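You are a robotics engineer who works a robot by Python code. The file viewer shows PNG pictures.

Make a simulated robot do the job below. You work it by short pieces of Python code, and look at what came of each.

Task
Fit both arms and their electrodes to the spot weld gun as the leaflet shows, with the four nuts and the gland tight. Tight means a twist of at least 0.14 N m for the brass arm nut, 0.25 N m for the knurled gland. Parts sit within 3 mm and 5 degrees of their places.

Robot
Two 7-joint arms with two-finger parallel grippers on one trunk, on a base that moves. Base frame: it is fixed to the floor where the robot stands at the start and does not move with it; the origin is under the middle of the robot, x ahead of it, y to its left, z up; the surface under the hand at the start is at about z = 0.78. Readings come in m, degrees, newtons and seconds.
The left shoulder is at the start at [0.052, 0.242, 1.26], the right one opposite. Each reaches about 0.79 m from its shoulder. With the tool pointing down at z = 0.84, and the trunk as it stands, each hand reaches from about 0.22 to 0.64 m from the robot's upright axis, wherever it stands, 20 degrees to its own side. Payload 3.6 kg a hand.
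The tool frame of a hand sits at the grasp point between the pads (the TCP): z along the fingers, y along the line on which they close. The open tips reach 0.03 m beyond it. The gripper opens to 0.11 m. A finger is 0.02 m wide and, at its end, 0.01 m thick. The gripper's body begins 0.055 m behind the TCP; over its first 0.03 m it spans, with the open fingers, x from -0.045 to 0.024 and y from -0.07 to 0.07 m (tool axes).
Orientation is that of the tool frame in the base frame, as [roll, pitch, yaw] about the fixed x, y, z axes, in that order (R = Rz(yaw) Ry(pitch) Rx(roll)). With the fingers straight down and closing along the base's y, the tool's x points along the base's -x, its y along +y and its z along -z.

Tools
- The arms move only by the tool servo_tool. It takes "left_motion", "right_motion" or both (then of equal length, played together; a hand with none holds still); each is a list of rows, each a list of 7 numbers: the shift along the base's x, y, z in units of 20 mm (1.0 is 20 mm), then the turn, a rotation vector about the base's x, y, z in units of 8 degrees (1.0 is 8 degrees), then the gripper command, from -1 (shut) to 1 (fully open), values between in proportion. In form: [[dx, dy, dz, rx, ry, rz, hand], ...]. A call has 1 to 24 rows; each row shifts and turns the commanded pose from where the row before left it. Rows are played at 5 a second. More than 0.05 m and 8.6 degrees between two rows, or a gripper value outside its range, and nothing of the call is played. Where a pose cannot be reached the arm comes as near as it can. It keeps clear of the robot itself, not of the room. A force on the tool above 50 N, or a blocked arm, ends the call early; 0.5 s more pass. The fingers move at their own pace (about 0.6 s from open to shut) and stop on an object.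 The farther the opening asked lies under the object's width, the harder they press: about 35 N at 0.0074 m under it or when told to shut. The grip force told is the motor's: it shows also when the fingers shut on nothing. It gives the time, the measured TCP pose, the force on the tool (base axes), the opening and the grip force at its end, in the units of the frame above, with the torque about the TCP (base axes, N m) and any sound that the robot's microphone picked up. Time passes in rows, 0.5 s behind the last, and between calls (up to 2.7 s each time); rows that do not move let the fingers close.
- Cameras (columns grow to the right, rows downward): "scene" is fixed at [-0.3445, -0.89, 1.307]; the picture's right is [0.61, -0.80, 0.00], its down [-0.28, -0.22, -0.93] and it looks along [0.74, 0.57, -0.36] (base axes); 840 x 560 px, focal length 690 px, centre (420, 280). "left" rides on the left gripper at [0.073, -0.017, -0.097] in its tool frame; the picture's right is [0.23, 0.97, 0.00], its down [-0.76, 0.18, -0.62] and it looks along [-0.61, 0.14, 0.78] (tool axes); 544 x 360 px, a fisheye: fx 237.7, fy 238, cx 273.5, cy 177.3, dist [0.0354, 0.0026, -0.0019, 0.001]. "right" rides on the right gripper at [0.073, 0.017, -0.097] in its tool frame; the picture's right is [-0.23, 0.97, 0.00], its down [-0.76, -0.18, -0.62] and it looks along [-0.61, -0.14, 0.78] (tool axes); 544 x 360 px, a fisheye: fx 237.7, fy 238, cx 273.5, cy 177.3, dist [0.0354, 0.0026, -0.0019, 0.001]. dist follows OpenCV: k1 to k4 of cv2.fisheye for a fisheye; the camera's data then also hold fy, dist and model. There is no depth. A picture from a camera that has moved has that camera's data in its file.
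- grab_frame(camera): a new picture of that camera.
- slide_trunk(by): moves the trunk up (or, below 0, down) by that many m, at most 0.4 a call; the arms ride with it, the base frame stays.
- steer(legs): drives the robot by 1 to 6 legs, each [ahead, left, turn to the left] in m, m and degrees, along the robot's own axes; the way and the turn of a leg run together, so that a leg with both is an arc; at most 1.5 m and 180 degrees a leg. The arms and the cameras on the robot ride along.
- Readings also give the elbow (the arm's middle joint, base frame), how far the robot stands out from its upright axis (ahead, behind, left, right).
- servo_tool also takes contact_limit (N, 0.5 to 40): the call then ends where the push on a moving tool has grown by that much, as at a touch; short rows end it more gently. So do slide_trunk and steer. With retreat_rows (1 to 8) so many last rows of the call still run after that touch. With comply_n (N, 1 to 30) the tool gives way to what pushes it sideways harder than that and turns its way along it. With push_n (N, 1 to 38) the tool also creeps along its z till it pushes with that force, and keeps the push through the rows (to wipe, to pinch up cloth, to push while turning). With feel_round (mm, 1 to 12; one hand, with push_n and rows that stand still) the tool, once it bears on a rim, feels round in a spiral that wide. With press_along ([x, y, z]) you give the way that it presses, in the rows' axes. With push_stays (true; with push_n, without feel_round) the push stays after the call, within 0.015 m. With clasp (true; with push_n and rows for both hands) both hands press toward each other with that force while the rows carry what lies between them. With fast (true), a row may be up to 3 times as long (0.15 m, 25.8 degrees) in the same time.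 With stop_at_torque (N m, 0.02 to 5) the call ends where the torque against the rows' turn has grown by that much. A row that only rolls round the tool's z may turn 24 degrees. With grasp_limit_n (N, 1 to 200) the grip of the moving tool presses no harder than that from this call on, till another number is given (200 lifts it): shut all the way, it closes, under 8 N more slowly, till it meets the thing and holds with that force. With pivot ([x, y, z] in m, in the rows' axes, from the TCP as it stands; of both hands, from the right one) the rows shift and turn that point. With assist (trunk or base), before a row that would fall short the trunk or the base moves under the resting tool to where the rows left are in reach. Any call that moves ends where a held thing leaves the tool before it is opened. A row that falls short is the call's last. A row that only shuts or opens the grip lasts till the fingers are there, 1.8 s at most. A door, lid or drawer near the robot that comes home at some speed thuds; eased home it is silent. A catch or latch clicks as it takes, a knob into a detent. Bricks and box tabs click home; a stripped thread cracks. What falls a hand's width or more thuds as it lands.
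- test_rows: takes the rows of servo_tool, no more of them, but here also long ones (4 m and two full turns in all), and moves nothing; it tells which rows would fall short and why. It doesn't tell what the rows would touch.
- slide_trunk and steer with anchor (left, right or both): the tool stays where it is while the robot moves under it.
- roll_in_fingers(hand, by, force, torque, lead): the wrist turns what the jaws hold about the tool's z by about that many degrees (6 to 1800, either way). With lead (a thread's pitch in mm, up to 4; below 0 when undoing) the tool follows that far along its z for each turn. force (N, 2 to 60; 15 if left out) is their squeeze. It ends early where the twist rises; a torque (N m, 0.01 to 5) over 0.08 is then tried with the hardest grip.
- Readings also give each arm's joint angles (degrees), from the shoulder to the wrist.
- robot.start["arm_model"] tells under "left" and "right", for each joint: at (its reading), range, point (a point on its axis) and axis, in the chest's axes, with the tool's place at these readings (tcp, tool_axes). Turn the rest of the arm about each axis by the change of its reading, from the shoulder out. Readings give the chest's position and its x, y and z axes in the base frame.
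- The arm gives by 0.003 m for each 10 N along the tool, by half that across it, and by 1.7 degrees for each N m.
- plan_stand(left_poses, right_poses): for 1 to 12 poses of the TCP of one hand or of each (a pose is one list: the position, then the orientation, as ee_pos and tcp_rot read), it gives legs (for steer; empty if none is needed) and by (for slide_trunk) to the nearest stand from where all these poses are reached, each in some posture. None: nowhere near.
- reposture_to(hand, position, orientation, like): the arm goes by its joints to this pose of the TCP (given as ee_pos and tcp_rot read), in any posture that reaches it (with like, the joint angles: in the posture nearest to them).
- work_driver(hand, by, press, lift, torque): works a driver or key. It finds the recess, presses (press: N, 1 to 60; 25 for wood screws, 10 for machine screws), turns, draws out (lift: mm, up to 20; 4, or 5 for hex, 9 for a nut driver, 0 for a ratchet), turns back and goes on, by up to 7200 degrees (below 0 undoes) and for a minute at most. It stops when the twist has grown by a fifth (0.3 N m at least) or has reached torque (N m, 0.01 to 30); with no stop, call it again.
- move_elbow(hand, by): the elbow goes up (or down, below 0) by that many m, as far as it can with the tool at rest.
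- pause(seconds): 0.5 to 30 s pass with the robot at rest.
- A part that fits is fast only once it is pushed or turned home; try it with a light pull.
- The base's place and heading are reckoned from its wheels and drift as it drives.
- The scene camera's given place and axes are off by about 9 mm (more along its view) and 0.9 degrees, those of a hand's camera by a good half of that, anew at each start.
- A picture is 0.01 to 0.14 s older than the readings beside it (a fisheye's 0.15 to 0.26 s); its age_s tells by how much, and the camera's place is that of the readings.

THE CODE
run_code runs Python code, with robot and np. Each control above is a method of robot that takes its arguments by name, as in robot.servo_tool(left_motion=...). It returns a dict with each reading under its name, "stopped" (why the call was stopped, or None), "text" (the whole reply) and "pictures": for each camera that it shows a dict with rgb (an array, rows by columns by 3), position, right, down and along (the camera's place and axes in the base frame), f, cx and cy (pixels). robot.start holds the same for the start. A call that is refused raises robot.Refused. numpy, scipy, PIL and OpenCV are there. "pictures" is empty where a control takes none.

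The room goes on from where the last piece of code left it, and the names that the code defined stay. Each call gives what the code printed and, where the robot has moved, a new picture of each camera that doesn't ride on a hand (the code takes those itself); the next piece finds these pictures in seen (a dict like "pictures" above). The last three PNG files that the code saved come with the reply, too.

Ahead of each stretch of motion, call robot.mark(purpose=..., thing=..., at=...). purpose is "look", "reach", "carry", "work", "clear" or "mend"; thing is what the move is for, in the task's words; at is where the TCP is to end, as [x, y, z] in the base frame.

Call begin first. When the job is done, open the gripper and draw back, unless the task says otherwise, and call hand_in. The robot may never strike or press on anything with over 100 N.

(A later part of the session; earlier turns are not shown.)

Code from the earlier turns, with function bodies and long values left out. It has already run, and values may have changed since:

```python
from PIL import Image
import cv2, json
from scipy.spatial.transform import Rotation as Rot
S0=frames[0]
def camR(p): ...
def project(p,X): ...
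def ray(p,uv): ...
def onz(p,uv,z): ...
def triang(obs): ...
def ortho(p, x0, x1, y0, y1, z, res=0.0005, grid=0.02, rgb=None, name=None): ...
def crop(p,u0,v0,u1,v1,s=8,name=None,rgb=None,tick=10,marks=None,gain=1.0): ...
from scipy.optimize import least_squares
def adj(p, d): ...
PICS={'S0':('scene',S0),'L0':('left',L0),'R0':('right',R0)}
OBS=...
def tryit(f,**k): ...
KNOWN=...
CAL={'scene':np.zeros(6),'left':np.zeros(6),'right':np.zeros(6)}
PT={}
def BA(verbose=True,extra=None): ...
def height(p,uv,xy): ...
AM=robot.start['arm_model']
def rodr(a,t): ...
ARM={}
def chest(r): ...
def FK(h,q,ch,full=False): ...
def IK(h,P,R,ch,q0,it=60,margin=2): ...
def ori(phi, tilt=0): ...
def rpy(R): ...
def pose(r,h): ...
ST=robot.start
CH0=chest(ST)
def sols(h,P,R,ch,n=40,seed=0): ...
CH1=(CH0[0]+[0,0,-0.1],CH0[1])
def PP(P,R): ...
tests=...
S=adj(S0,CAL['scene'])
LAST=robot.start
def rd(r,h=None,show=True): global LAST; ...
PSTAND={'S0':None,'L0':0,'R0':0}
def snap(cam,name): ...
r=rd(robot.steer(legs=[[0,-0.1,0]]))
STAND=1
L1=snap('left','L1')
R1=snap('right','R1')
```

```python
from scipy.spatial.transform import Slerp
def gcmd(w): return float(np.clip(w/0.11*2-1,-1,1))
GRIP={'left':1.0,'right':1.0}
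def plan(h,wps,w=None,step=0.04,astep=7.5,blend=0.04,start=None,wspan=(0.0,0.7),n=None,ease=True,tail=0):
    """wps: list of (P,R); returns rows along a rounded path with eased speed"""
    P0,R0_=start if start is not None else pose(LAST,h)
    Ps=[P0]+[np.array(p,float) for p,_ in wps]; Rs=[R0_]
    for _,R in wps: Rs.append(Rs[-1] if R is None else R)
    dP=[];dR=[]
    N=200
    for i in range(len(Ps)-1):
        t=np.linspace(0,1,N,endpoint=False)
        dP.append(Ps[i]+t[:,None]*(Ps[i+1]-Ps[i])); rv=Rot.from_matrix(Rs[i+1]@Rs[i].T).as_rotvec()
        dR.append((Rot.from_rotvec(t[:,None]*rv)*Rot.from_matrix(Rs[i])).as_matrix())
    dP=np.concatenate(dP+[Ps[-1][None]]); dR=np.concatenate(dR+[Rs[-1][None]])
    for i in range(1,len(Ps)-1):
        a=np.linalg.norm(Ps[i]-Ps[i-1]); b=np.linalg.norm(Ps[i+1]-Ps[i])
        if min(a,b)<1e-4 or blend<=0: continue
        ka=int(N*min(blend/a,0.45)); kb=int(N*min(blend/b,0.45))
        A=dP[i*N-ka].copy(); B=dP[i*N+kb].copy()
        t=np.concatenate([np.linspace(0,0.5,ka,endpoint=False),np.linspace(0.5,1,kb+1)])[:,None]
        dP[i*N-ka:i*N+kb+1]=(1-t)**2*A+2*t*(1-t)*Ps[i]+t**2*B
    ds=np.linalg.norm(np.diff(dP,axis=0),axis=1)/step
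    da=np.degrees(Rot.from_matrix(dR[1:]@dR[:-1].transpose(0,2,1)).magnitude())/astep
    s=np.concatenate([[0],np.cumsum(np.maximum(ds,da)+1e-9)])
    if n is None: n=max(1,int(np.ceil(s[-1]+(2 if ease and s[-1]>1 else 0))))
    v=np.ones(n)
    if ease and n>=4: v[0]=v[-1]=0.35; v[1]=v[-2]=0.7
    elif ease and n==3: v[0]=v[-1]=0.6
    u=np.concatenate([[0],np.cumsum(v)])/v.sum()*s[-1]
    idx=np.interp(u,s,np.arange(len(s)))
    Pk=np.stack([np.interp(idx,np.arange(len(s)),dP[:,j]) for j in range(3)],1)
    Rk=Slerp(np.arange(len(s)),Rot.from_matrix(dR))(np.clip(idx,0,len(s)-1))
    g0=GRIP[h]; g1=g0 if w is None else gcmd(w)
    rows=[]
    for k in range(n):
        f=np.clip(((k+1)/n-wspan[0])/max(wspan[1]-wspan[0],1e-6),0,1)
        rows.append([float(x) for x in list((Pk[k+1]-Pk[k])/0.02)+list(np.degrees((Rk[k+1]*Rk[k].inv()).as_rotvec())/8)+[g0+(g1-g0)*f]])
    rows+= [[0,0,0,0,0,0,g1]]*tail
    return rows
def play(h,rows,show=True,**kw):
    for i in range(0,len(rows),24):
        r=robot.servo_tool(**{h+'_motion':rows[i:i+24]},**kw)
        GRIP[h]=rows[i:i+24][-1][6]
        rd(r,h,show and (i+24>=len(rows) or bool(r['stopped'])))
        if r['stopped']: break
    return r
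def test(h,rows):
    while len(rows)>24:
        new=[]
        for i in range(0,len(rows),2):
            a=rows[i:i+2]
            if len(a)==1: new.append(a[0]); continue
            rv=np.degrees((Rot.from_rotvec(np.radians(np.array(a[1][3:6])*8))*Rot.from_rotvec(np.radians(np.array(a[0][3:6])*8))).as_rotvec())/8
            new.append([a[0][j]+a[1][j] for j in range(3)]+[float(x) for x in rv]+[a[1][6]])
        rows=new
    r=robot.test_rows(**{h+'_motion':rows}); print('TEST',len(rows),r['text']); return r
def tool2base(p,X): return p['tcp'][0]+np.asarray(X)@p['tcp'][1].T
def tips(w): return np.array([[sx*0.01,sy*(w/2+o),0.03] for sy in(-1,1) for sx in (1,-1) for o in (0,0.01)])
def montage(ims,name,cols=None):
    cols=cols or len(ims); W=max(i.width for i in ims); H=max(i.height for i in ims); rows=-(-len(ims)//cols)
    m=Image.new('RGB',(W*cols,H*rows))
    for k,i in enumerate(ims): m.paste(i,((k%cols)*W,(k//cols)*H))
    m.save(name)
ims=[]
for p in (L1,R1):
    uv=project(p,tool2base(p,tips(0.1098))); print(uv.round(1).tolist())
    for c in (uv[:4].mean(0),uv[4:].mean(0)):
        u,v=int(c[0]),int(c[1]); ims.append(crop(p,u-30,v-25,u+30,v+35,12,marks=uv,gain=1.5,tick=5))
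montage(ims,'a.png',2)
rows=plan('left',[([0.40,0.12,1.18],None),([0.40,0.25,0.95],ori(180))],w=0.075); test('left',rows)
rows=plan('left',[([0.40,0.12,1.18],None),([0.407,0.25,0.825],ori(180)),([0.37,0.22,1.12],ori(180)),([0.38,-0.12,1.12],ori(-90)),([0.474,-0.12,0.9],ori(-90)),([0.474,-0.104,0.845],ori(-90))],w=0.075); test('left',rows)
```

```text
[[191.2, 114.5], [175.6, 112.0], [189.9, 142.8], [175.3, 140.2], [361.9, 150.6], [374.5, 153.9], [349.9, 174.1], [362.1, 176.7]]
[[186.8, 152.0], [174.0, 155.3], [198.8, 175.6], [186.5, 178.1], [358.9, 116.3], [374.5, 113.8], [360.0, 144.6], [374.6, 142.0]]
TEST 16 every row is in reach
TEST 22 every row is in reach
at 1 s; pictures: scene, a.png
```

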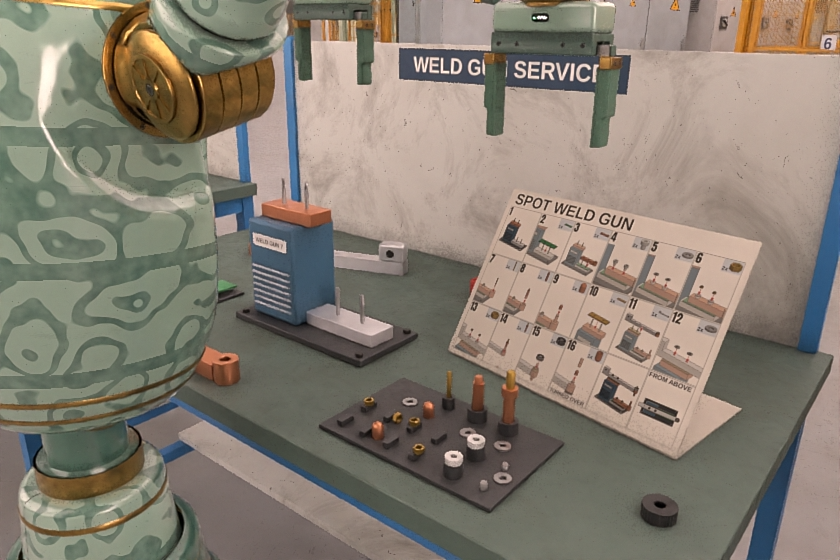

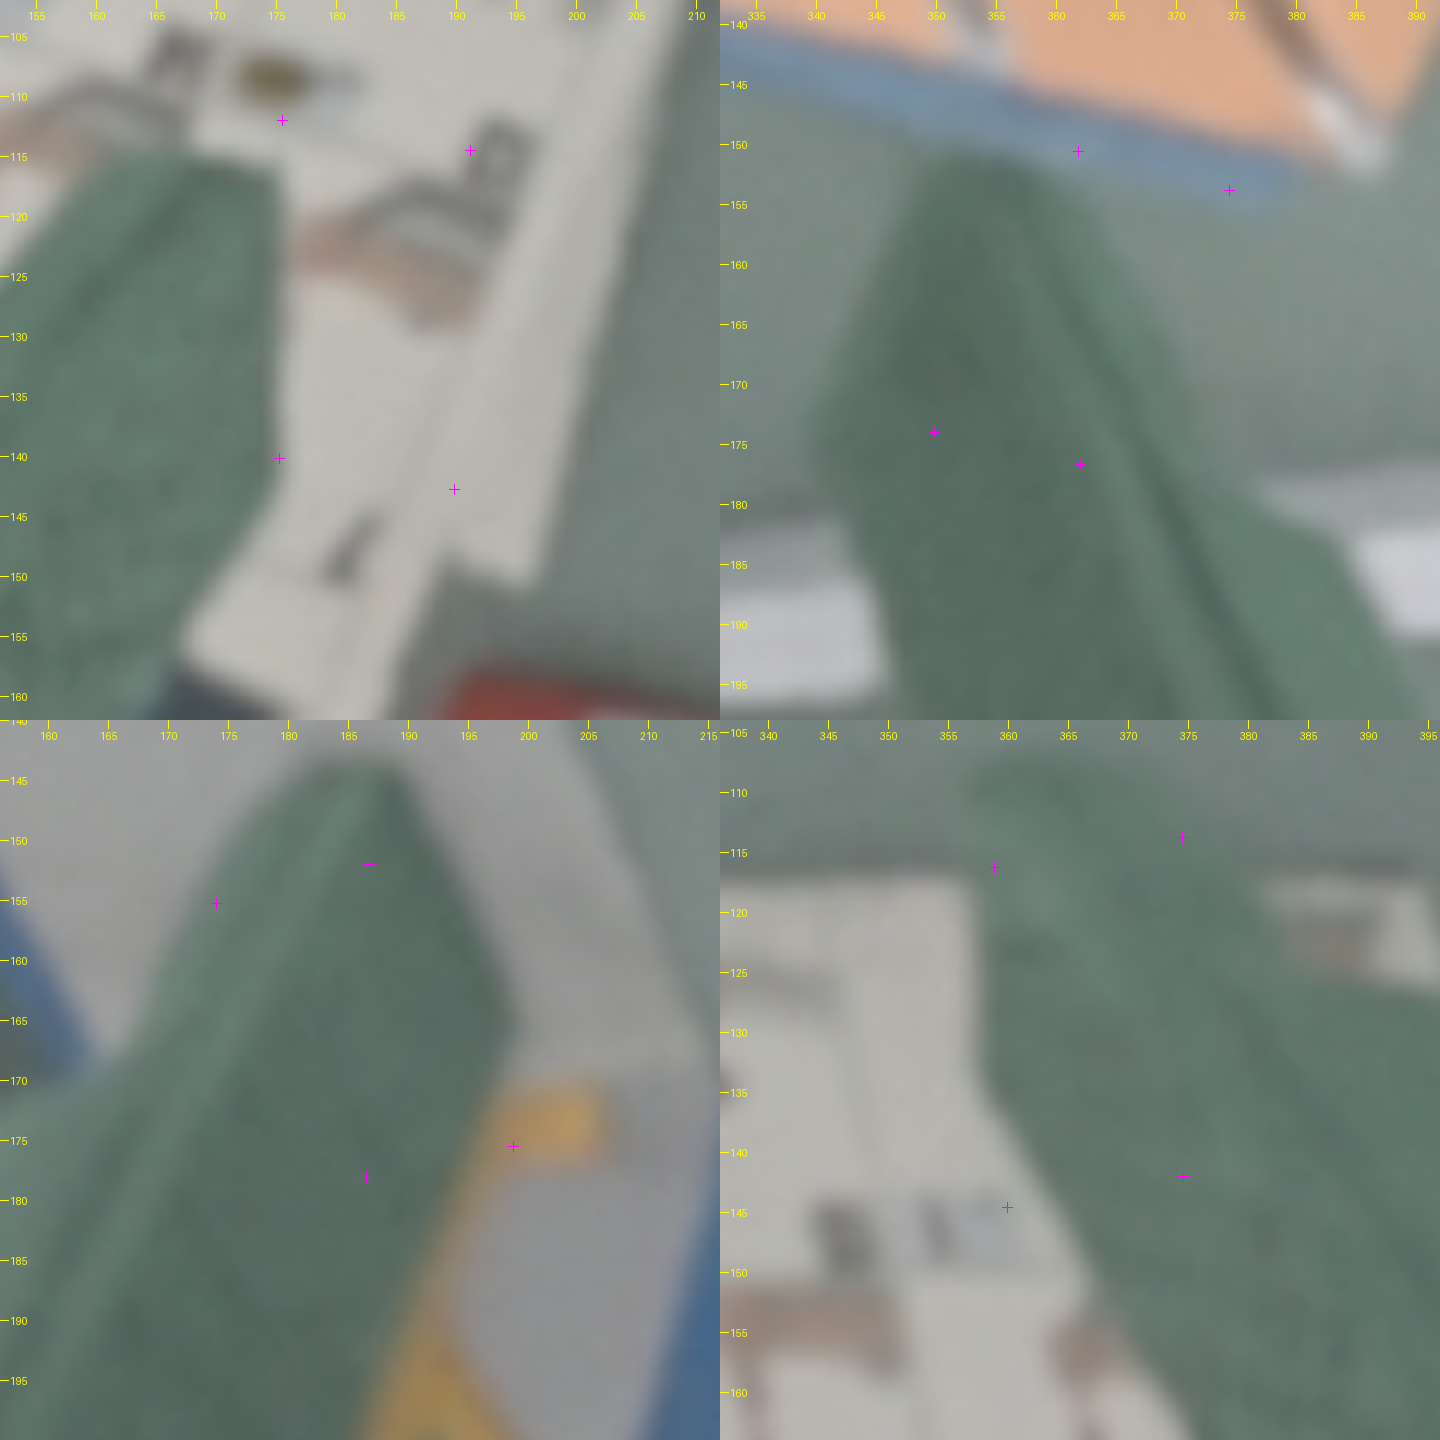

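```python
from scipy import ndimage as ndi
from scipy.optimize import minimize
SOFF={0:np.zeros(3)}   # planar offset of an older stand's readings into the present frame
def movep(p,o):
    q=dict(p); Rz=rodr(np.array([0,0,1.]),o[2]); q['position']=Rz@p['position']+[o[0],o[1],0]
    for k in('right','down','along'): q[k]=Rz@p[k]
    return q
def C(n,cal=None,soff=None):
    c,p=PICS[n]; q=adj(p,(cal or CAL)[c]); s=PSTAND.get(n)
    if s is not None and s!=STAND: q=movep(q,(soff or SOFF)[s])
    return q
TOOLOBS=[('L1',(0.0093,-0.0549,0.03),(175.7,116.3)),('L1',(-0.0093,-0.0549,0.03),(175.3,142.5)),('L1',(0.0093,0.0549,0.03),(349.5,150.3)),('L1',(-0.0093,0.0549,0.03),(339.7,173.5)),
 ('R1',(0.0093,-0.0549,0.03),(189,143.2)),('R1',(-0.0093,-0.0549,0.03),(199.6,165.5)),('R1',(0.0093,0.0549,0.03),(356.8,107.5)),('R1',(-0.0093,0.0549,0.03),(357.5,134.5))]
from scipy.sparse import lil_matrix
def BA(verbose=1,extra=None,only=None):
    keys=[k for k in OBS if len(OBS[k])>=2]
    st=[s for s in range(STAND)]
    for s in st: SOFF.setdefault(s,np.zeros(3))
    hp=[n for n in PICS if PICS[n][0]!='scene' and any(n in OBS[k] for k in keys)]
    x0=np.concatenate([CAL['scene'],CAL['left'],CAL['right']]+[SOFF[s] for s in st]+[np.zeros(6)]*len(hp)+[PT[k] if k in PT else triang([(C(n),uv) for n,uv in OBS[k].items()])[0] for k in keys])
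    o1=18+3*len(st); o2=o1+6*len(hp)
    byp={}
    for i,k in enumerate(keys):
        for n,uv in OBS[k].items(): byp.setdefault(n,[[],[]]); byp[n][0].append(i); byp[n][1].append(uv)
    def res(x,rep=False):
        cal={'scene':x[0:6],'left':x[6:12],'right':x[12:18]}; so={s:x[18+3*i:21+3*i] for i,s in enumerate(st)}
        pts=x[o2:].reshape(-1,3)
        r=[x[0:3]/[0.007,0.007,0.012],x[3:6]/0.012,x[6:9]/0.005,x[9:12]/0.007,x[12:15]/0.005,x[15:18]/0.007]
        r+=[so[s]/[0.004,0.004,0.006] for s in st]
        r.append((x[o1:o2].reshape(-1,6)/([0.0003]*3+[0.0012]*3)).ravel())
        E={}
        for n,(ii,uv) in byp.items():
            p=C(n,cal,so)
            if n in hp: j=hp.index(n); p=adj(p,x[o1+6*j:o1+6*j+6])
            e=project(p,pts[ii])-np.array(uv); r.append(e.ravel()/0.4)
            if rep:
                for i,ee in zip(ii,e): E.setdefault(keys[i],[]).append(f'{n}({ee[0]:.1f},{ee[1]:.1f})')
        if rep:
            for i,k in enumerate(keys):
                if only is None or k in only: print(k,pts[i].round(4),' '.join(E[k]))
        for n,X,uv in KNOWN:
            o=so.get(0,np.zeros(3)); X=rodr(np.array([0,0,1.]),o[2])@X+[o[0],o[1],0]
            e=project(C(n,cal,so),X)-uv; r.append(e/1.0)
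        for n,X,uv in TOOLOBS:
            c,p=PICS[n]; e=project(adj(p,cal[c]),tool2base(p,X))-uv; r.append(e/0.8)
            if rep and verbose>1: print('tool',n,e.round(1))
        if extra: r.append(np.array(extra(dict(zip(keys,pts)))))
        return np.concatenate(r)
    s=least_squares(res,x0,loss='soft_l1',f_scale=2,x_scale=0.001,max_nfev=15)
    x=s.x; CAL['scene'],CAL['left'],CAL['right']=x[0:6],x[6:12],x[12:18]
    for i,t in enumerate(st): SOFF[t]=x[18+3*i:21+3*i]
    for i,k in enumerate(keys): PT[k]=x[o2+3*i:o2+3*i+3]
    if verbose: res(x,True)
    cov=np.linalg.inv(s.jac.T@s.jac); sd=np.sqrt(np.diag(cov))
    for i,c in enumerate(CAL): print(c,(CAL[c][:3]*1000).round(1),np.degrees(CAL[c][3:]).round(2),'sd',(sd[6*i:6*i+3]*1000).round(1),np.degrees(sd[6*i+3:6*i+6]).round(2))
    print('stand',{k:(v*1000).round(1).tolist() for k,v in SOFF.items()},'cost',round(s.cost,1),len(s.fun))
def symc(p,X,rad,search=0.004):
    """centre of point symmetry of a flat round feature near X; returns pixel"""
    g=p['rgb'].astype(np.float32).mean(2); X=np.array(X,float)
    rr=np.linspace(0.15,1,9)*rad; aa=np.linspace(0,np.pi,20,endpoint=False)
    D=np.stack([np.outer(rr,np.cos(aa)).ravel(),np.outer(rr,np.sin(aa)).ravel(),np.zeros(180)],1)
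    def f(c):
        Y=X+[c[0],c[1],0]; a=project(p,Y+D); b=project(p,Y-D)
        A=ndi.map_coordinates(g,a.T[::-1],order=1,mode='nearest'); B=ndi.map_coordinates(g,b.T[::-1],order=1,mode='nearest')
        V=np.concatenate([A.reshape(9,20),B.reshape(9,20)],1)
        return V.var(1).mean()/(V.var()+1e-3)
    gr=np.linspace(-search,search,11); best=min(((f((a,b)),a,b) for a in gr for b in gr))
    s=minimize(lambda c:f(c/1000),np.array(best[1:])*1000,method='Nelder-Mead',options=dict(xatol=0.01,fatol=1e-5,initial_simplex=np.array(best[1:])*1000+[[0,0],[0.4,0],[0,0.4]]))
    Y=X+[s.x[0]/1000,s.x[1]/1000,0]
    return project(p,Y),s.fun,Y
RAD={'wA':0.014,'wB':0.014,'wC':0.014,'wD':0.014,'b1':0.011,'b2':0.011,'g1':0.007,'g2':0.007,'y1':0.007,'y2':0.007,'nA':0.007,'nB':0.007,'nC':0.007}
def auto(n,keys,thr=0.35,search=0.004):
    p=C(n)
    for k in keys:
        uv=project(p,PT[k])
        if not(8<uv[0]<p['rgb'].shape[1]-8 and 5<uv[1]<p['rgb'].shape[0]-6): continue
        uv2,f,Y=symc(p,PT[k],RAD[k],search)
        print(n,k,uv2.round(1),'q',round(f,2),'d mm',((Y-PT[k])[:2]*1000).round(1),'' if f<thr else 'REJ')
        if f<thr: OBS.setdefault(k,{})[n]=tuple(uv2)
OBS['y1']={'L0':(426,86.8)}; PT['y1']=PT['y2']-[0.06,0,0]
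auto('L1',['wA','wB','wC','g1','g2','y1','y2']); auto('R1',['wA','wB','wC','wD','b1','b2','nA','nB','nC'])
BA(2)
```

```text
L1 wA [194.4  13.4] q 0.06 d mm [ 1.1 -2. ] 
L1 wC [130.1   6. ] q 0.06 d mm [ 1.  -3.5] 
L1 g1 [424.6  86.1] q 0.02 d mm [-0.2 -1.8] 
L1 g2 [415.2 105.8] q 0.03 d mm [ 0.2 -1.6] 
L1 y1 [451.5  99. ] q 0.03 d mm [-0.7 -1.7] 
L1 y2 [442.  117.2] q 0.03 d mm [-0.7 -1.8] 
R1 wA [369.1  52. ] q 0.03 d mm [1.6 2.8] 
R1 wB [320.8  52.8] q 0.03 d mm [1.2 2.8] 
R1 wC [297.4  58.5] q 0.05 d mm [1.  2.3] 
R1 wD [274.9  36. ] q 0.02 d mm [0.2 2.2] 
R1 b1 [302.3  40.5] q 0.09 d mm [0.5 2.7] 
R1 b2 [297.7  18.2] q 0.02 d mm [0.6 2.2] 
R1 nA [384.1  30. ] q 0.16 d mm [2.5 3.6] 
R1 nB [347.4  32.9] q 0.57 d mm [0.4 2.1] REJ
R1 nC [323.3  14.2] q 0.32 d mm [0.5 1.7] 
cu_a [ 0.4551 -0.032   0.9944] S0(-0.7,0.3) L0(-0.5,0.3) R0(0.2,0.1)
cu_b [0.4569 0.1    0.9929] S0(-0.5,-0.1) L0(-0.1,0.0) R0(-0.4,0.2)
cu_c [ 0.5054 -0.0312  0.9949] S0(0.3,0.1) L0(0.0,-0.0) R0(0.4,-0.1)
wh_a [ 0.4502 -0.1744  0.8095] S0(-0.1,0.0) L0(-0.1,0.0) R0(-0.0,0.1)
wh_c [ 0.5062 -0.1746  0.8081] S0(0.3,0.0) L0(0.0,-0.1) R0(0.4,-0.1)
g1 [0.3811 0.2618 0.7929] S0(0.2,0.0) L0(0.3,-0.3) R0(-0.2,0.1) L1(0.1,0.1)
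g2 [0.4417 0.2632 0.7909] S0(0.2,-0.1) L0(0.3,-0.1) R0(-0.3,-0.1) L1(0.1,-0.0)
y2 [0.4416 0.368  0.7946] S0(-0.3,-0.1) L0(-0.4,0.1) L1(-0.1,0.1)
wA [ 0.36   -0.3326  0.7808] S0(0.2,-0.1) L0(0.2,0.0) R0(0.1,-0.1) L1(-0.0,-0.1) R1(-0.1,-0.1)
wB [ 0.346  -0.4457  0.7807] S0(0.1,-0.1) L0(0.1,-0.1) R0(0.1,-0.0) R1(-0.2,-0.0)
wC [ 0.3494 -0.4996  0.7805] S0(-0.0,-0.1) L0(0.1,0.1) R0(-0.3,0.0) L1(0.3,-0.0) R1(-0.1,-0.0)
wD [ 0.2896 -0.5369  0.7801] S0(-0.0,0.0) R0(-0.1,-0.1) R1(0.0,0.2)
b1 [ 0.3087 -0.4832  0.8046] S0(-0.1,-0.0) R0(-0.0,-0.1) R1(-0.1,0.2)
b2 [ 0.2605 -0.4826  0.8042] S0(0.2,-0.0) R0(0.1,-0.3) R1(0.1,0.0)
nA [ 0.3099 -0.2962  0.7922] S0(0.3,-0.0) R0(0.6,0.0) R1(-0.3,-0.4)
nB [ 0.3092 -0.3816  0.7926] S0(0.0,0.0) R0(0.0,-0.0)
nC [ 0.2613 -0.427   0.7929] S0(0.3,0.0) R0(0.0,-0.4) R1(0.3,0.0)
tube [ 0.3873 -0.3831  0.8361] S0(0.0,0.1) L0(-0.2,0.1) R0(0.3,-0.1)
shank [ 0.3868 -0.4336  0.8459] S0(-0.1,0.2) L0(-0.4,0.0) R0(0.2,0.1)
holder [ 0.3864 -0.4839  0.8707] S0(-0.3,0.1) L0(-0.1,0.0) R0(-0.2,0.4)
gland [ 0.3534 -0.709   0.7879] S0(-0.2,0.1) R0(-0.2,0.4)
y1 [0.3816 0.3767 0.7855] L0(0.1,-0.1) L1(-0.1,0.1)
tool L1 [ 0.1 -0.1]
tool L1 [0.5 0. ]
tool L1 [0.6 0.2]
tool L1 [-0.3 -0.4]
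tool R1 [0.1 0.1]
tool R1 [ 0.1 -0.2]
tool R1 [-0.8  0.5]
tool R1 [-0.1 -0.4]
scene [ 6.9  3.1 -0. ] [ 0.6  -0.64 -0.93] sd [3. 3. 4.] [0.2  0.19 0.21]
left [ 9.7 -0.   2.5] [ 0.04 -0.35  0.29] sd [0.6 0.7 0.7] [0.26 0.18 0.14]
right [-0.1  7.6 -3.6] [0.28 0.1  0.01] sd [0.5 0.8 0.7] [0.27 0.16 0.11]
stand {0: [0.7, 1.6, -0.0]} cost 30.4 217
at 1 s; pictures: none, as the robot has not moved
```

```python
robot.mark(purpose='reach',thing='green insulating plate',at=[0.411,0.262,0.822])
rows=plan('left',[([0.405,0.20,1.2],None),([0.411,0.262,0.91],ori(180))],w=0.08,blend=0.12,step=0.045)
r=play('left',rows); print(r['chest position'],r['robot x, y, heading'])
p=snap('left','L2')
def big(p,name='a.png',s=2.5,marks=None,gain=1.2): return crop(p,0,0,544,360,s,name,tick=20,marks=marks,gain=gain)
big(p,marks=project(C('L2'),np.array(list(PT.values()))))
```

```text
t=5.2 left P [0.4103 0.2574 0.9118] rpy [-179.8, -0.1, 180.0] F [-1.3, -0.7, 0.3] T [0.0, 0.03, 0.02] w 0.0797 gf 0.1 q [98, 64, -124, 105, -117, 70, -156] el [0.21 0.41 1.25]
  | left joints allow a turn about the tool's z of: [20.0, -340.0]
[0.0321, -0.1037, 1.2633] [-0.0009, -0.101, 0.1]
at 5 s; pictures: scene, a.png
```

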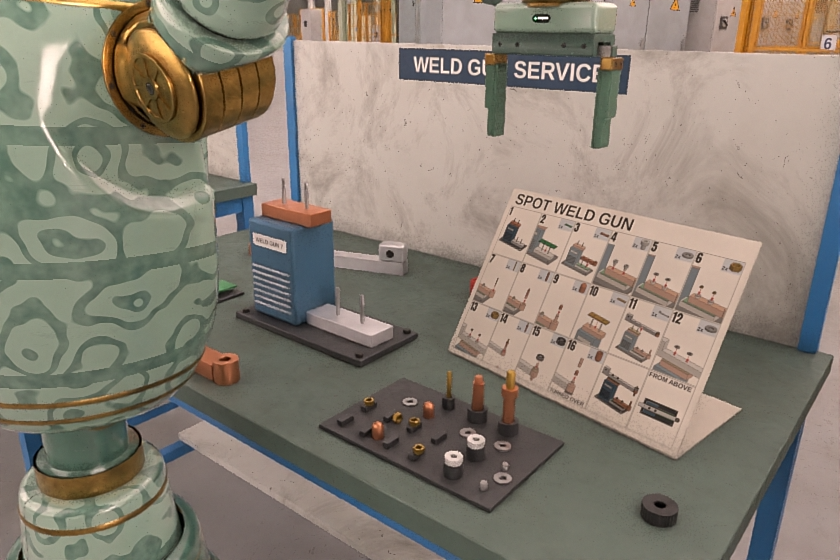

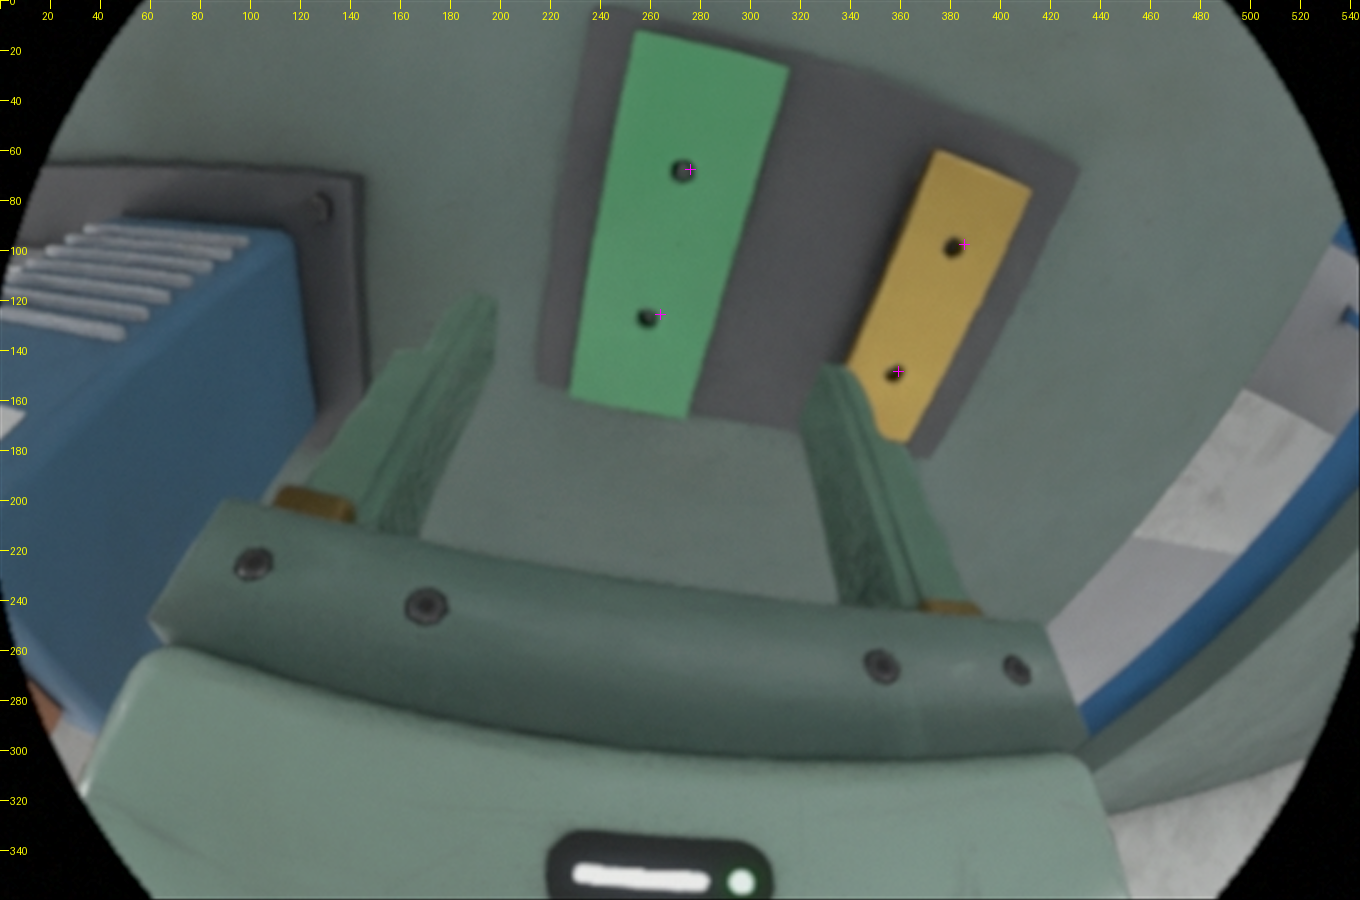

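```python
g=robot.grab_frame(camera='left'); print(g.keys(), g['text'][:300]); print(g['pictures']['left']['position'],PICS['L2'][1]['position'], PICS['L1'][1]['position'])
p=PICS['L2'][1]; print((p['position']-p['tcp'][0])@p['tcp'][1], camR(p).T@p['tcp'][1])
for n in ['L1','R1']:
    p=PICS[n][1]; print(n,(p['position']-p['tcp'][0])@p['tcp'][1])
auto('L2',['g1','g2','y1','y2'],search=0.006)
def flat(pts):
    r=[(pts['g1'][2]-pts['g2'][2])/0.0002,(pts['y1'][2]-pts['y2'][2])/0.0002,(pts['wh_a'][2]-pts['wh_c'][2])/0.0002,(pts['cu_a'][2]-pts['cu_b'][2])/0.0002,(pts['cu_a'][2]-pts['cu_c'][2])/0.0002]
    r+=[(pts['wA'][2]-pts[k][2])/0.0002 for k in('wB','wC','wD')]
    r+=[(np.linalg.norm(pts['g1']-pts['g2'])-np.linalg.norm(pts['y1']-pts['y2']))/0.0002]
    return r
BA(1,extra=flat)
z=PT['g1'][2]
ortho(C('L2'),0.31,0.51,0.19,0.43,z,res=0.0002,grid=0.01,name='a.png')
```

```text
dict_keys(['stopped', 'text', 'taken', 'pictures']) taken
[0.3368 0.2405 1.0095] [0.3368 0.2405 1.0095] [ 0.3358 -0.1641  1.3531]
[ 0.07367041 -0.01724049 -0.09751198] [[ 0.22659285  0.97400906  0.00089556]
 [-0.76151447  0.17772552 -0.62325422]
 [-0.60726654  0.14053039  0.78195553]]
L1 [ 0.0737 -0.0191 -0.0975]
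R1 [ 0.07443218  0.01820271 -0.09593192]
L2 g1 [272.8  68.4] q 0.05 d mm [ 1.3 -2.9] 
L2 g2 [258.4 127.6] q 0.04 d mm [ 3.1 -5.4] 
L2 y1 [381.2  99. ] q 0.01 d mm [ 2.6 -4.4] 
L2 y2 [357.7 149.6] q 0.02 d mm [ 1.4 -1.4] 
cu_a [ 0.456  -0.0324  0.994 ] S0(-0.8,0.5) L0(-0.5,0.3) R0(0.2,0.1)
cu_b [0.4573 0.0985 0.994 ] S0(-0.5,-0.6) L0(-0.2,-0.1) R0(-0.1,0.3)
cu_c [ 0.5065 -0.0317  0.9941] S0(0.3,0.4) L0(0.1,0.1) R0(0.2,-0.2)
wh_a [ 0.4511 -0.1748  0.8089] S0(-0.1,0.3) L0(0.1,0.1) R0(-0.1,0.1)
wh_c [ 0.5064 -0.1756  0.8089] S0(0.3,-0.2) L0(-0.1,-0.2) R0(0.5,-0.2)
g1 [0.3818 0.2599 0.7935] S0(0.2,-0.1) L0(0.3,-0.5) R0(-0.2,0.0) L1(0.0,-0.1) L2(0.1,-0.1)
g2 [0.4427 0.2591 0.7935] S0(0.9,-0.9) L0(-0.1,-0.1) R0(-0.4,0.2) L1(-0.3,-0.0) L2(0.4,-0.2)
y2 [0.4435 0.3687 0.7925] S0(-0.5,0.6) L0(-0.2,0.2) L1(-0.1,0.2) L2(0.1,-0.1)
wA [ 0.3604 -0.3331  0.7808] S0(0.2,0.0) L0(0.3,0.1) R0(0.1,-0.1) L1(-0.0,-0.1) R1(-0.1,-0.1)
wB [ 0.3463 -0.4461  0.7808] S0(0.1,0.0) L0(0.2,-0.0) R0(0.1,-0.0) R1(-0.2,-0.0)
wC [ 0.3495 -0.4999  0.7808] S0(-0.0,-0.1) L0(0.2,0.1) R0(-0.3,0.0) L1(0.3,-0.1) R1(-0.1,-0.0)
wD [ 0.2896 -0.5372  0.7808] S0(-0.0,-0.1) R0(-0.2,-0.2) R1(-0.0,0.1)
b1 [ 0.3089 -0.4835  0.8048] S0(-0.1,0.0) R0(0.0,-0.1) R1(-0.1,0.2)
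b2 [ 0.2607 -0.4829  0.8044] S0(0.1,0.0) R0(0.1,-0.3) R1(0.1,0.1)
nA [ 0.3103 -0.2966  0.7924] S0(0.2,0.0) R0(0.6,-0.0) R1(-0.3,-0.3)
nB [ 0.3095 -0.382   0.7928] S0(0.0,0.0) R0(0.0,-0.0)
nC [ 0.2616 -0.4273  0.7932] S0(0.3,0.0) R0(0.0,-0.4) R1(0.3,0.0)
tube [ 0.3876 -0.3836  0.8363] S0(0.0,0.1) L0(-0.2,0.1) R0(0.3,-0.1)
shank [ 0.387  -0.4341  0.8461] S0(-0.1,0.2) L0(-0.3,0.0) R0(0.2,0.1)
holder [ 0.3865 -0.4844  0.8709] S0(-0.3,0.1) L0(-0.1,0.0) R0(-0.2,0.4)
gland [ 0.3533 -0.7093  0.7882] S0(-0.2,0.1) R0(-0.2,0.4)
y1 [0.3826 0.3694 0.7925] L0(-0.1,-0.2) L1(0.1,0.3) L2(0.0,0.2)
scene [6.1 2.9 0.6] [ 0.59 -0.56 -0.91] sd [2.4 2.5 3. ] [0.15 0.13 0.17]
left [10.2 -0.2  2.9] [ 0.02 -0.44  0.3 ] sd [0.5 0.5 0.7] [0.16 0.12 0.11]
right [-0.1  7.5 -3.5] [0.27 0.08 0.02] sd [0.5 0.7 0.7] [0.21 0.15 0.1 ]
stand {0: [1.3, 1.5, -0.9]} cost 42.8 240
at 5 s; pictures: a.png
```

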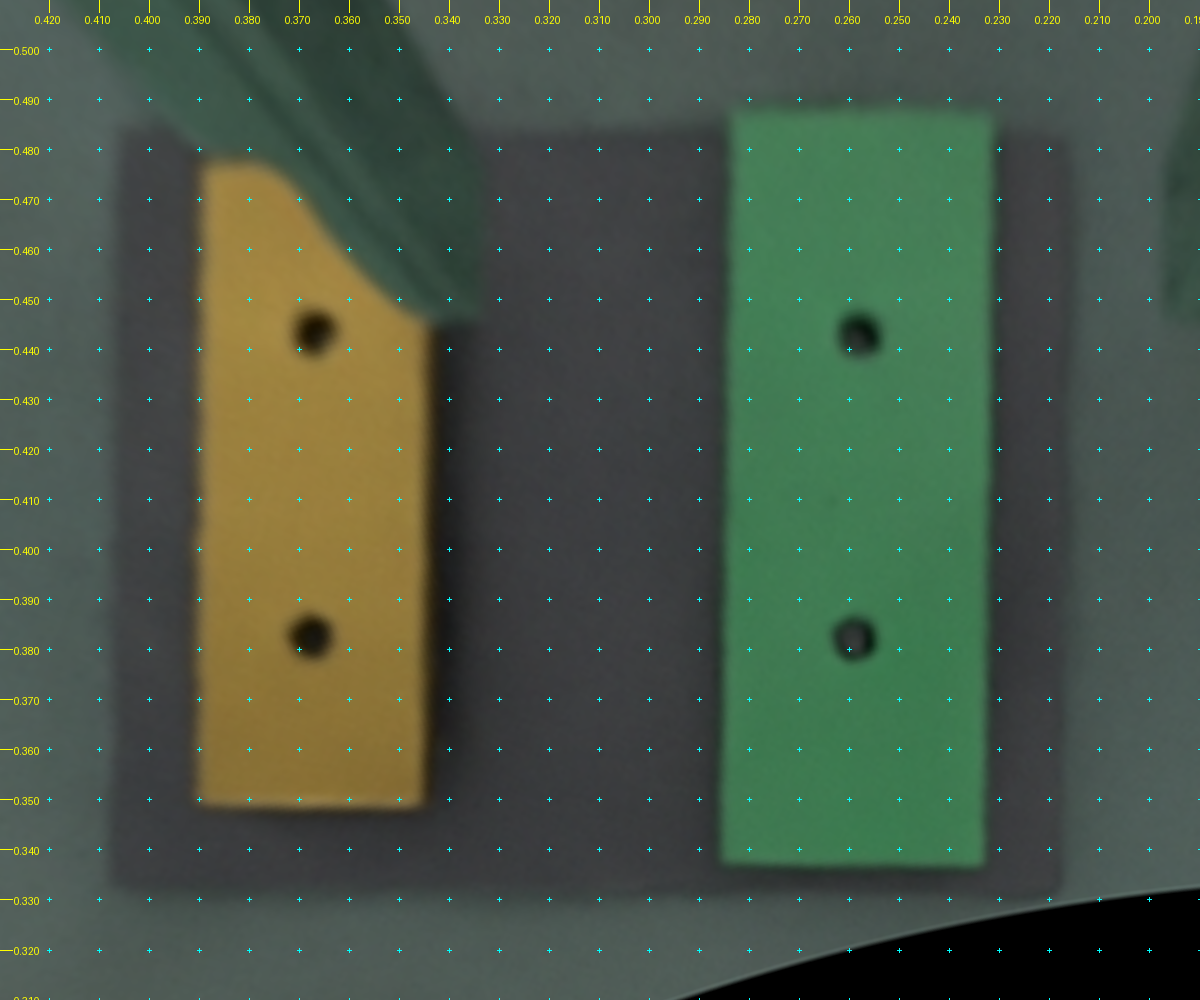

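```python
MOUNT={}
for h,n in (('left','L0'),('right','R0')):
    p=PICS[n][1]; P,R=pose(robot.start,h); MOUNT[h]=((p['position']-P)@R, R.T@Rot.from_matrix(camR(p)).as_matrix()); print(MOUNT[h][0].round(4),MOUNT[h][1].T.round(4).tolist())
p=PICS['L2'][1]
def tcp_of(h,p):
    t,Rc=MOUNT[h]; R=Rot.from_matrix(camR(p)).as_matrix()@Rc.T; return p['position']-R@t,R
for n,(c,p) in PICS.items():
    if c!='scene': p['tcp']=tcp_of(c,p)
def snap(cam,name):
    r=robot.grab_frame(camera=cam); p=r['pictures'][cam]
    if cam!='scene': p['tcp']=tcp_of(cam,p); p['w']=LAST[cam+'_grip_width']
    PICS[name]=(cam,p); PSTAND[name]=None if cam=='scene' else STAND
    return p
print(PICS['L2'][1]['tcp'][0])
rows=plan('left',[([0.3975,0.2585,0.86],ori(179.1)),([0.3975,0.2585,0.8195],None)],w=0.072,step=0.02,tail=1)
r=play('left',rows); print(r['chest position'])
p=snap('left','L3'); print(p['tcp'][0])
big(p,marks=project(C('L3'),np.array([PT[k] for k in('g1','g2','y1','y2')])))
```

```text
[ 0.0745 -0.0169 -0.0969] [[0.2272, 0.9739, 0.0015], [-0.7612, 0.1785, -0.6234], [-0.6074, 0.1405, 0.7819]]
[ 0.074   0.0179 -0.0953] [[-0.2261, 0.9741, -0.0008], [-0.7605, -0.177, -0.6248], [-0.6087, -0.1406, 0.7808]]
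[0.4111397  0.25706866 0.91236716]
t=7.1 left P [0.3995 0.2589 0.8192] rpy [179.6, 0.1, 179.1] F [-0.3, -1.4, 0.0] T [0.02, 0.02, 0.0] w 0.0718 gf 0.1 q [83, 58, -124, 96, -120, 56, -150] el [0.23 0.39 1.21]
  | left joints allow a turn about the tool's z of: [30.0, -340.0]
[0.0322, -0.1037, 1.2633]
[0.4006707  0.25822346 0.82050794]
at 7 s; pictures: scene, a.png
```

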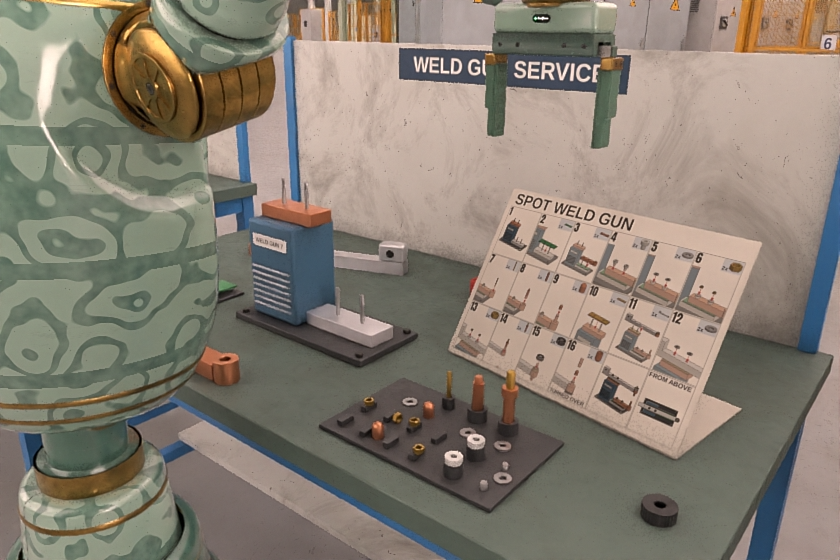

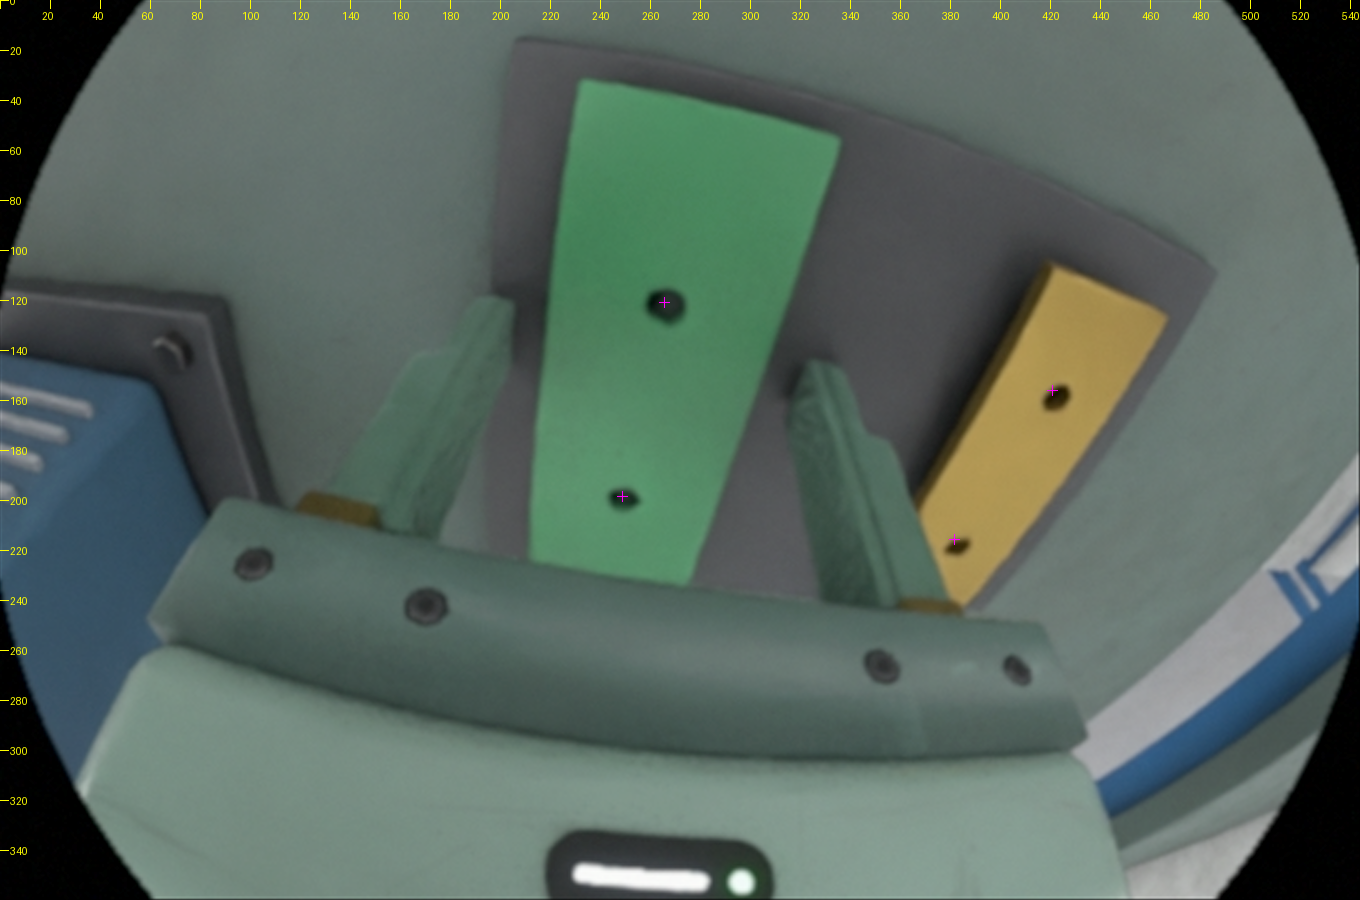

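```python
old=PICS['L3'][1]
for i in range(2):
    p=snap('left','L3'); print(p['position'],old['position'],p['along'])
    r=rd(robot.pause(seconds=0.5),'left'); P,R=pose(r,'left'); print(((p['position']-P)@R).round(4),r['left_joint angles'])
p=snap('left','L3'); print(p['position'],old['position'])
auto('L3',['g1','g2','y1','y2'],search=0.004)
BA(1,extra=flat,only=['g1','g2','y1','y2','wA','wh_a','cu_a'])
```

```text
[0.3259 0.2416 0.9173] [0.3259 0.2416 0.9173] [ 0.6094  0.1381 -0.7807]
t=7.6 left P [0.3995 0.2589 0.8193] rpy [179.6, 0.2, 179.1] F [-0.5, 1.0, -0.2] T [0.03, 0.06, 0.0] w 0.0718 gf 0.1 q [83, 58, -124, 96, -120, 56, -150] el [0.24 0.39 1.21]
[ 0.073  -0.0178 -0.0984] [83.3, 57.5, -123.5, 96.1, -119.6, 56.5, -149.6]
[0.3259 0.2417 0.9174] [0.3259 0.2416 0.9173] [ 0.6097  0.1381 -0.7805]
t=8.1 left P [0.3995 0.259  0.8194] rpy [179.6, 0.2, 179.1] F [0.9, 0.4, 0.9] T [0.0, 0.01, -0.02] w 0.0718 gf 0.1 q [83, 58, -124, 96, -120, 56, -150] el [0.24 0.39 1.21]
[ 0.073  -0.0178 -0.0984] [83.3, 57.5, -123.5, 96.1, -119.6, 56.5, -149.6]
[0.3259 0.2417 0.9174] [0.3259 0.2416 0.9173]
L3 g1 [265.9 122.4] q 0.04 d mm [1.1 0.4] 
L3 g2 [249.1 199.6] q 0.02 d mm [1.2 0.4] 
L3 y1 [422.4 159.1] q 0.02 d mm [2.1 3. ] 
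L3 y2 [382.5 218.3] q 0.02 d mm [3.  2.6] 
cu_a [ 0.4552 -0.035   0.9969] S0(-0.6,0.3) L0(-0.4,0.2) R0(0.1,0.2)
wh_a [ 0.4504 -0.1764  0.8128] S0(-0.1,0.3) L0(-0.0,0.2) R0(-0.0,0.1)
g1 [0.3821 0.257  0.797 ] S0(0.2,0.1) L0(0.3,-0.2) R0(-0.1,0.1) L1(0.0,0.1) L2(0.1,0.1) L3(-0.1,0.0)
g2 [0.4418 0.2562 0.797 ] S0(0.5,-0.5) L0(0.1,-0.2) R0(-0.3,-0.1) L1(-0.1,-0.1) L2(0.5,-0.4) L3(-0.1,0.1)
y2 [0.4419 0.3628 0.7989] S0(-0.6,0.1) L0(-0.2,0.0) L1(0.0,0.0) L2(-0.0,0.1) L3(-0.1,0.3)
wA [ 0.3604 -0.3337  0.7841] S0(0.1,0.1) L0(0.2,0.1) R0(0.1,-0.1) L1(-0.0,-0.0) R1(-0.1,-0.1)
y1 [0.3823 0.3636 0.799 ] L0(-0.1,-0.1) L1(0.1,0.3) L2(0.0,0.2) L3(0.0,-0.4)
scene [7.2 5.3 5.7] [ 0.83 -0.6  -0.97] sd [2.3 2.4 2.8] [0.14 0.12 0.15]
left [7.2 0.3 2.4] [ 0.04 -0.35  0.35] sd [0.4 0.5 0.7] [0.14 0.1  0.11]
right [-0.3  6.9 -4.3] [0.13 0.11 0.09] sd [0.5 0.6 0.7] [0.2  0.13 0.09]
stand {0: [1.2, 1.2, -0.8]} cost 35.4 254
at 8 s; pictures: scene
```

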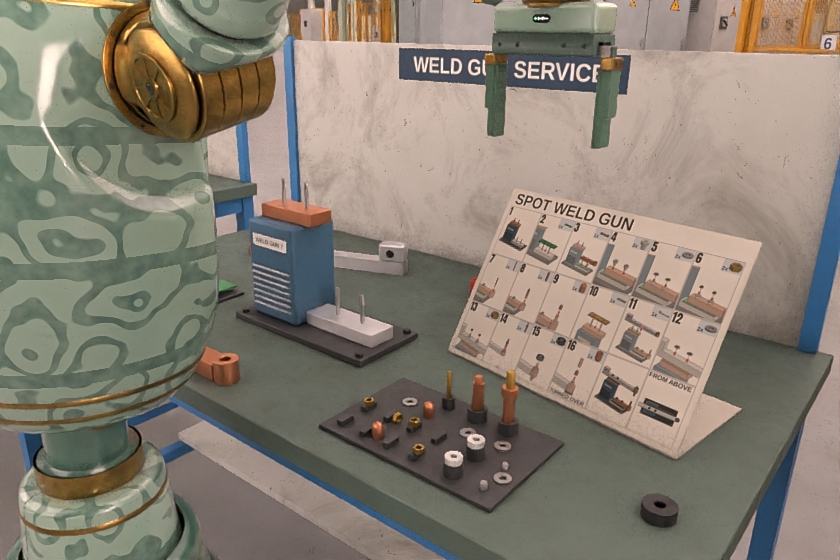

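```python
MOUNT['left']=(np.array([0.0733,-0.0173,-0.0973]),MOUNT['left'][1]); MOUNT['right']=(np.array([0.0733,0.0173,-0.0973]),MOUNT['right'][1])
for n,(c,p) in PICS.items():
    if c!='scene': p['tcp']=tcp_of(c,p)
def now(h):
    p=robot.grab_frame(camera=h)['pictures'][h]; return tcp_of(h,p)
def row(d=(0,0,0),rv=(0,0,0),g=-1): return [float(x)/0.02 for x in d]+[float(x)/8 for x in rv]+[float(g)]
r=play('left',[row((0,-0.0015,0.0005),g=gcmd(0.06)),row(g=-1),row(g=-1),row(g=-1)],grasp_limit_n=20)
p=snap('left','L4'); big(p)
```

```text
t=10.0 left P [0.3992 0.2584 0.8192] rpy [179.7, 0.2, 179.2] F [-0.2, 0.6, -0.3] T [-0.02, -0.03, -0.02] w 0.0509 gf 20.5 q [83, 58, -123, 96, -120, 56, -149] el [0.23 0.39 1.21]
  | left joints allow a turn about the tool's z of: [30.0, -340.0]
at 10 s; pictures: scene, a.png
```

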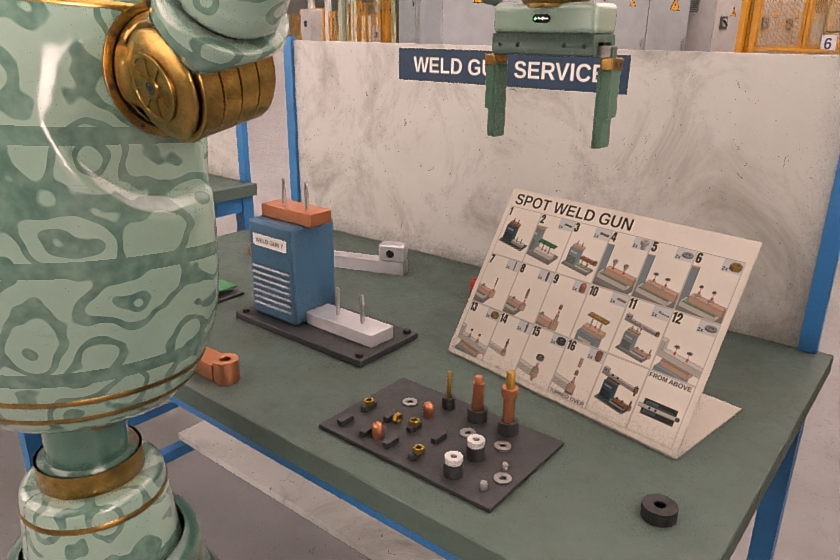

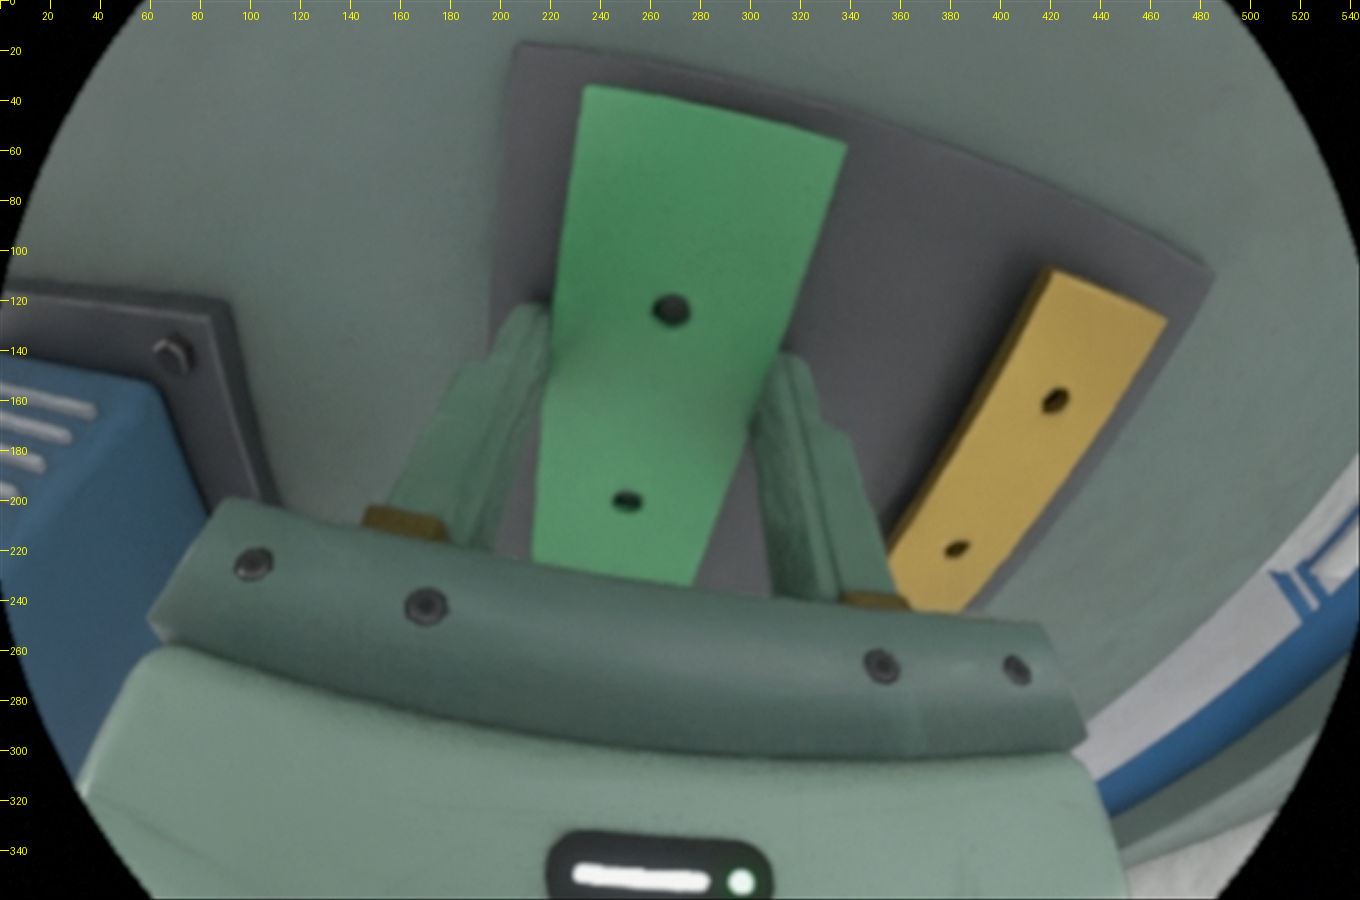

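```python
def totool(p,X): return (np.asarray(X)-p['tcp'][0])@p['tcp'][1]
BA(0,extra=flat)
p=C('L4')
for k in('g1','g2'):
    uv,f,Y=symc(p,PT[k],0.007); print(k,uv.round(1),totool(p,Y).round(4))
robot.mark(purpose='carry',thing='green insulating plate',at=[0.478,-0.116,0.845])
rows=plan('left',[([0.392,0.255,0.98],None),([0.375,0.19,1.11],ori(195)),([0.385,-0.15,1.11],ori(265)),([0.405,-0.15,0.97],ori(270))],blend=0.09,step=0.045)
print(len(rows)); test('left',rows)
r=play('left',rows)
p=snap('left','L5'); big(p,marks=project(C('L5'),np.array(list(PT.values()))))
S2=snap('scene','S2'); crop(S2,130,0,520,400,3.5,'b.png',tick=20)
```

```text
scene [8.  3.5 6.1] [ 0.71 -0.68 -0.87] sd [2.3 2.4 2.8] [0.14 0.12 0.15]
left [ 7.8 -0.9  2.1] [-0.   -0.3   0.33] sd [0.4 0.5 0.7] [0.14 0.1  0.11]
right [-0.2  5.  -3.7] [0.06 0.2  0.1 ] sd [0.5 0.6 0.7] [0.2  0.13 0.09]
stand {0: [1.0, 1.0, -0.9]} cost 38.1 254
g1 [268.2 124.4] [ 0.0181 -0.0001  0.0227]
g2 [250.9 200.6] [-0.041   0.0001  0.0229]
22
TEST 22 every row is in reach
t=14.9 left P [ 0.4024 -0.1492  0.9677] rpy [-179.9, -0.1, -90.2] F [-0.8, -1.2, -0.5] T [-0.01, 0.0, -0.01] w 0.0509 gf 20.8 q [93, 3, -105, 91, -119, 89, -28] el [0.37 0.13 1.24]
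  | left joints allow a turn about the tool's z of: [150.0, -220.0]
at 15 s; pictures: scene, a.png, b.png
```

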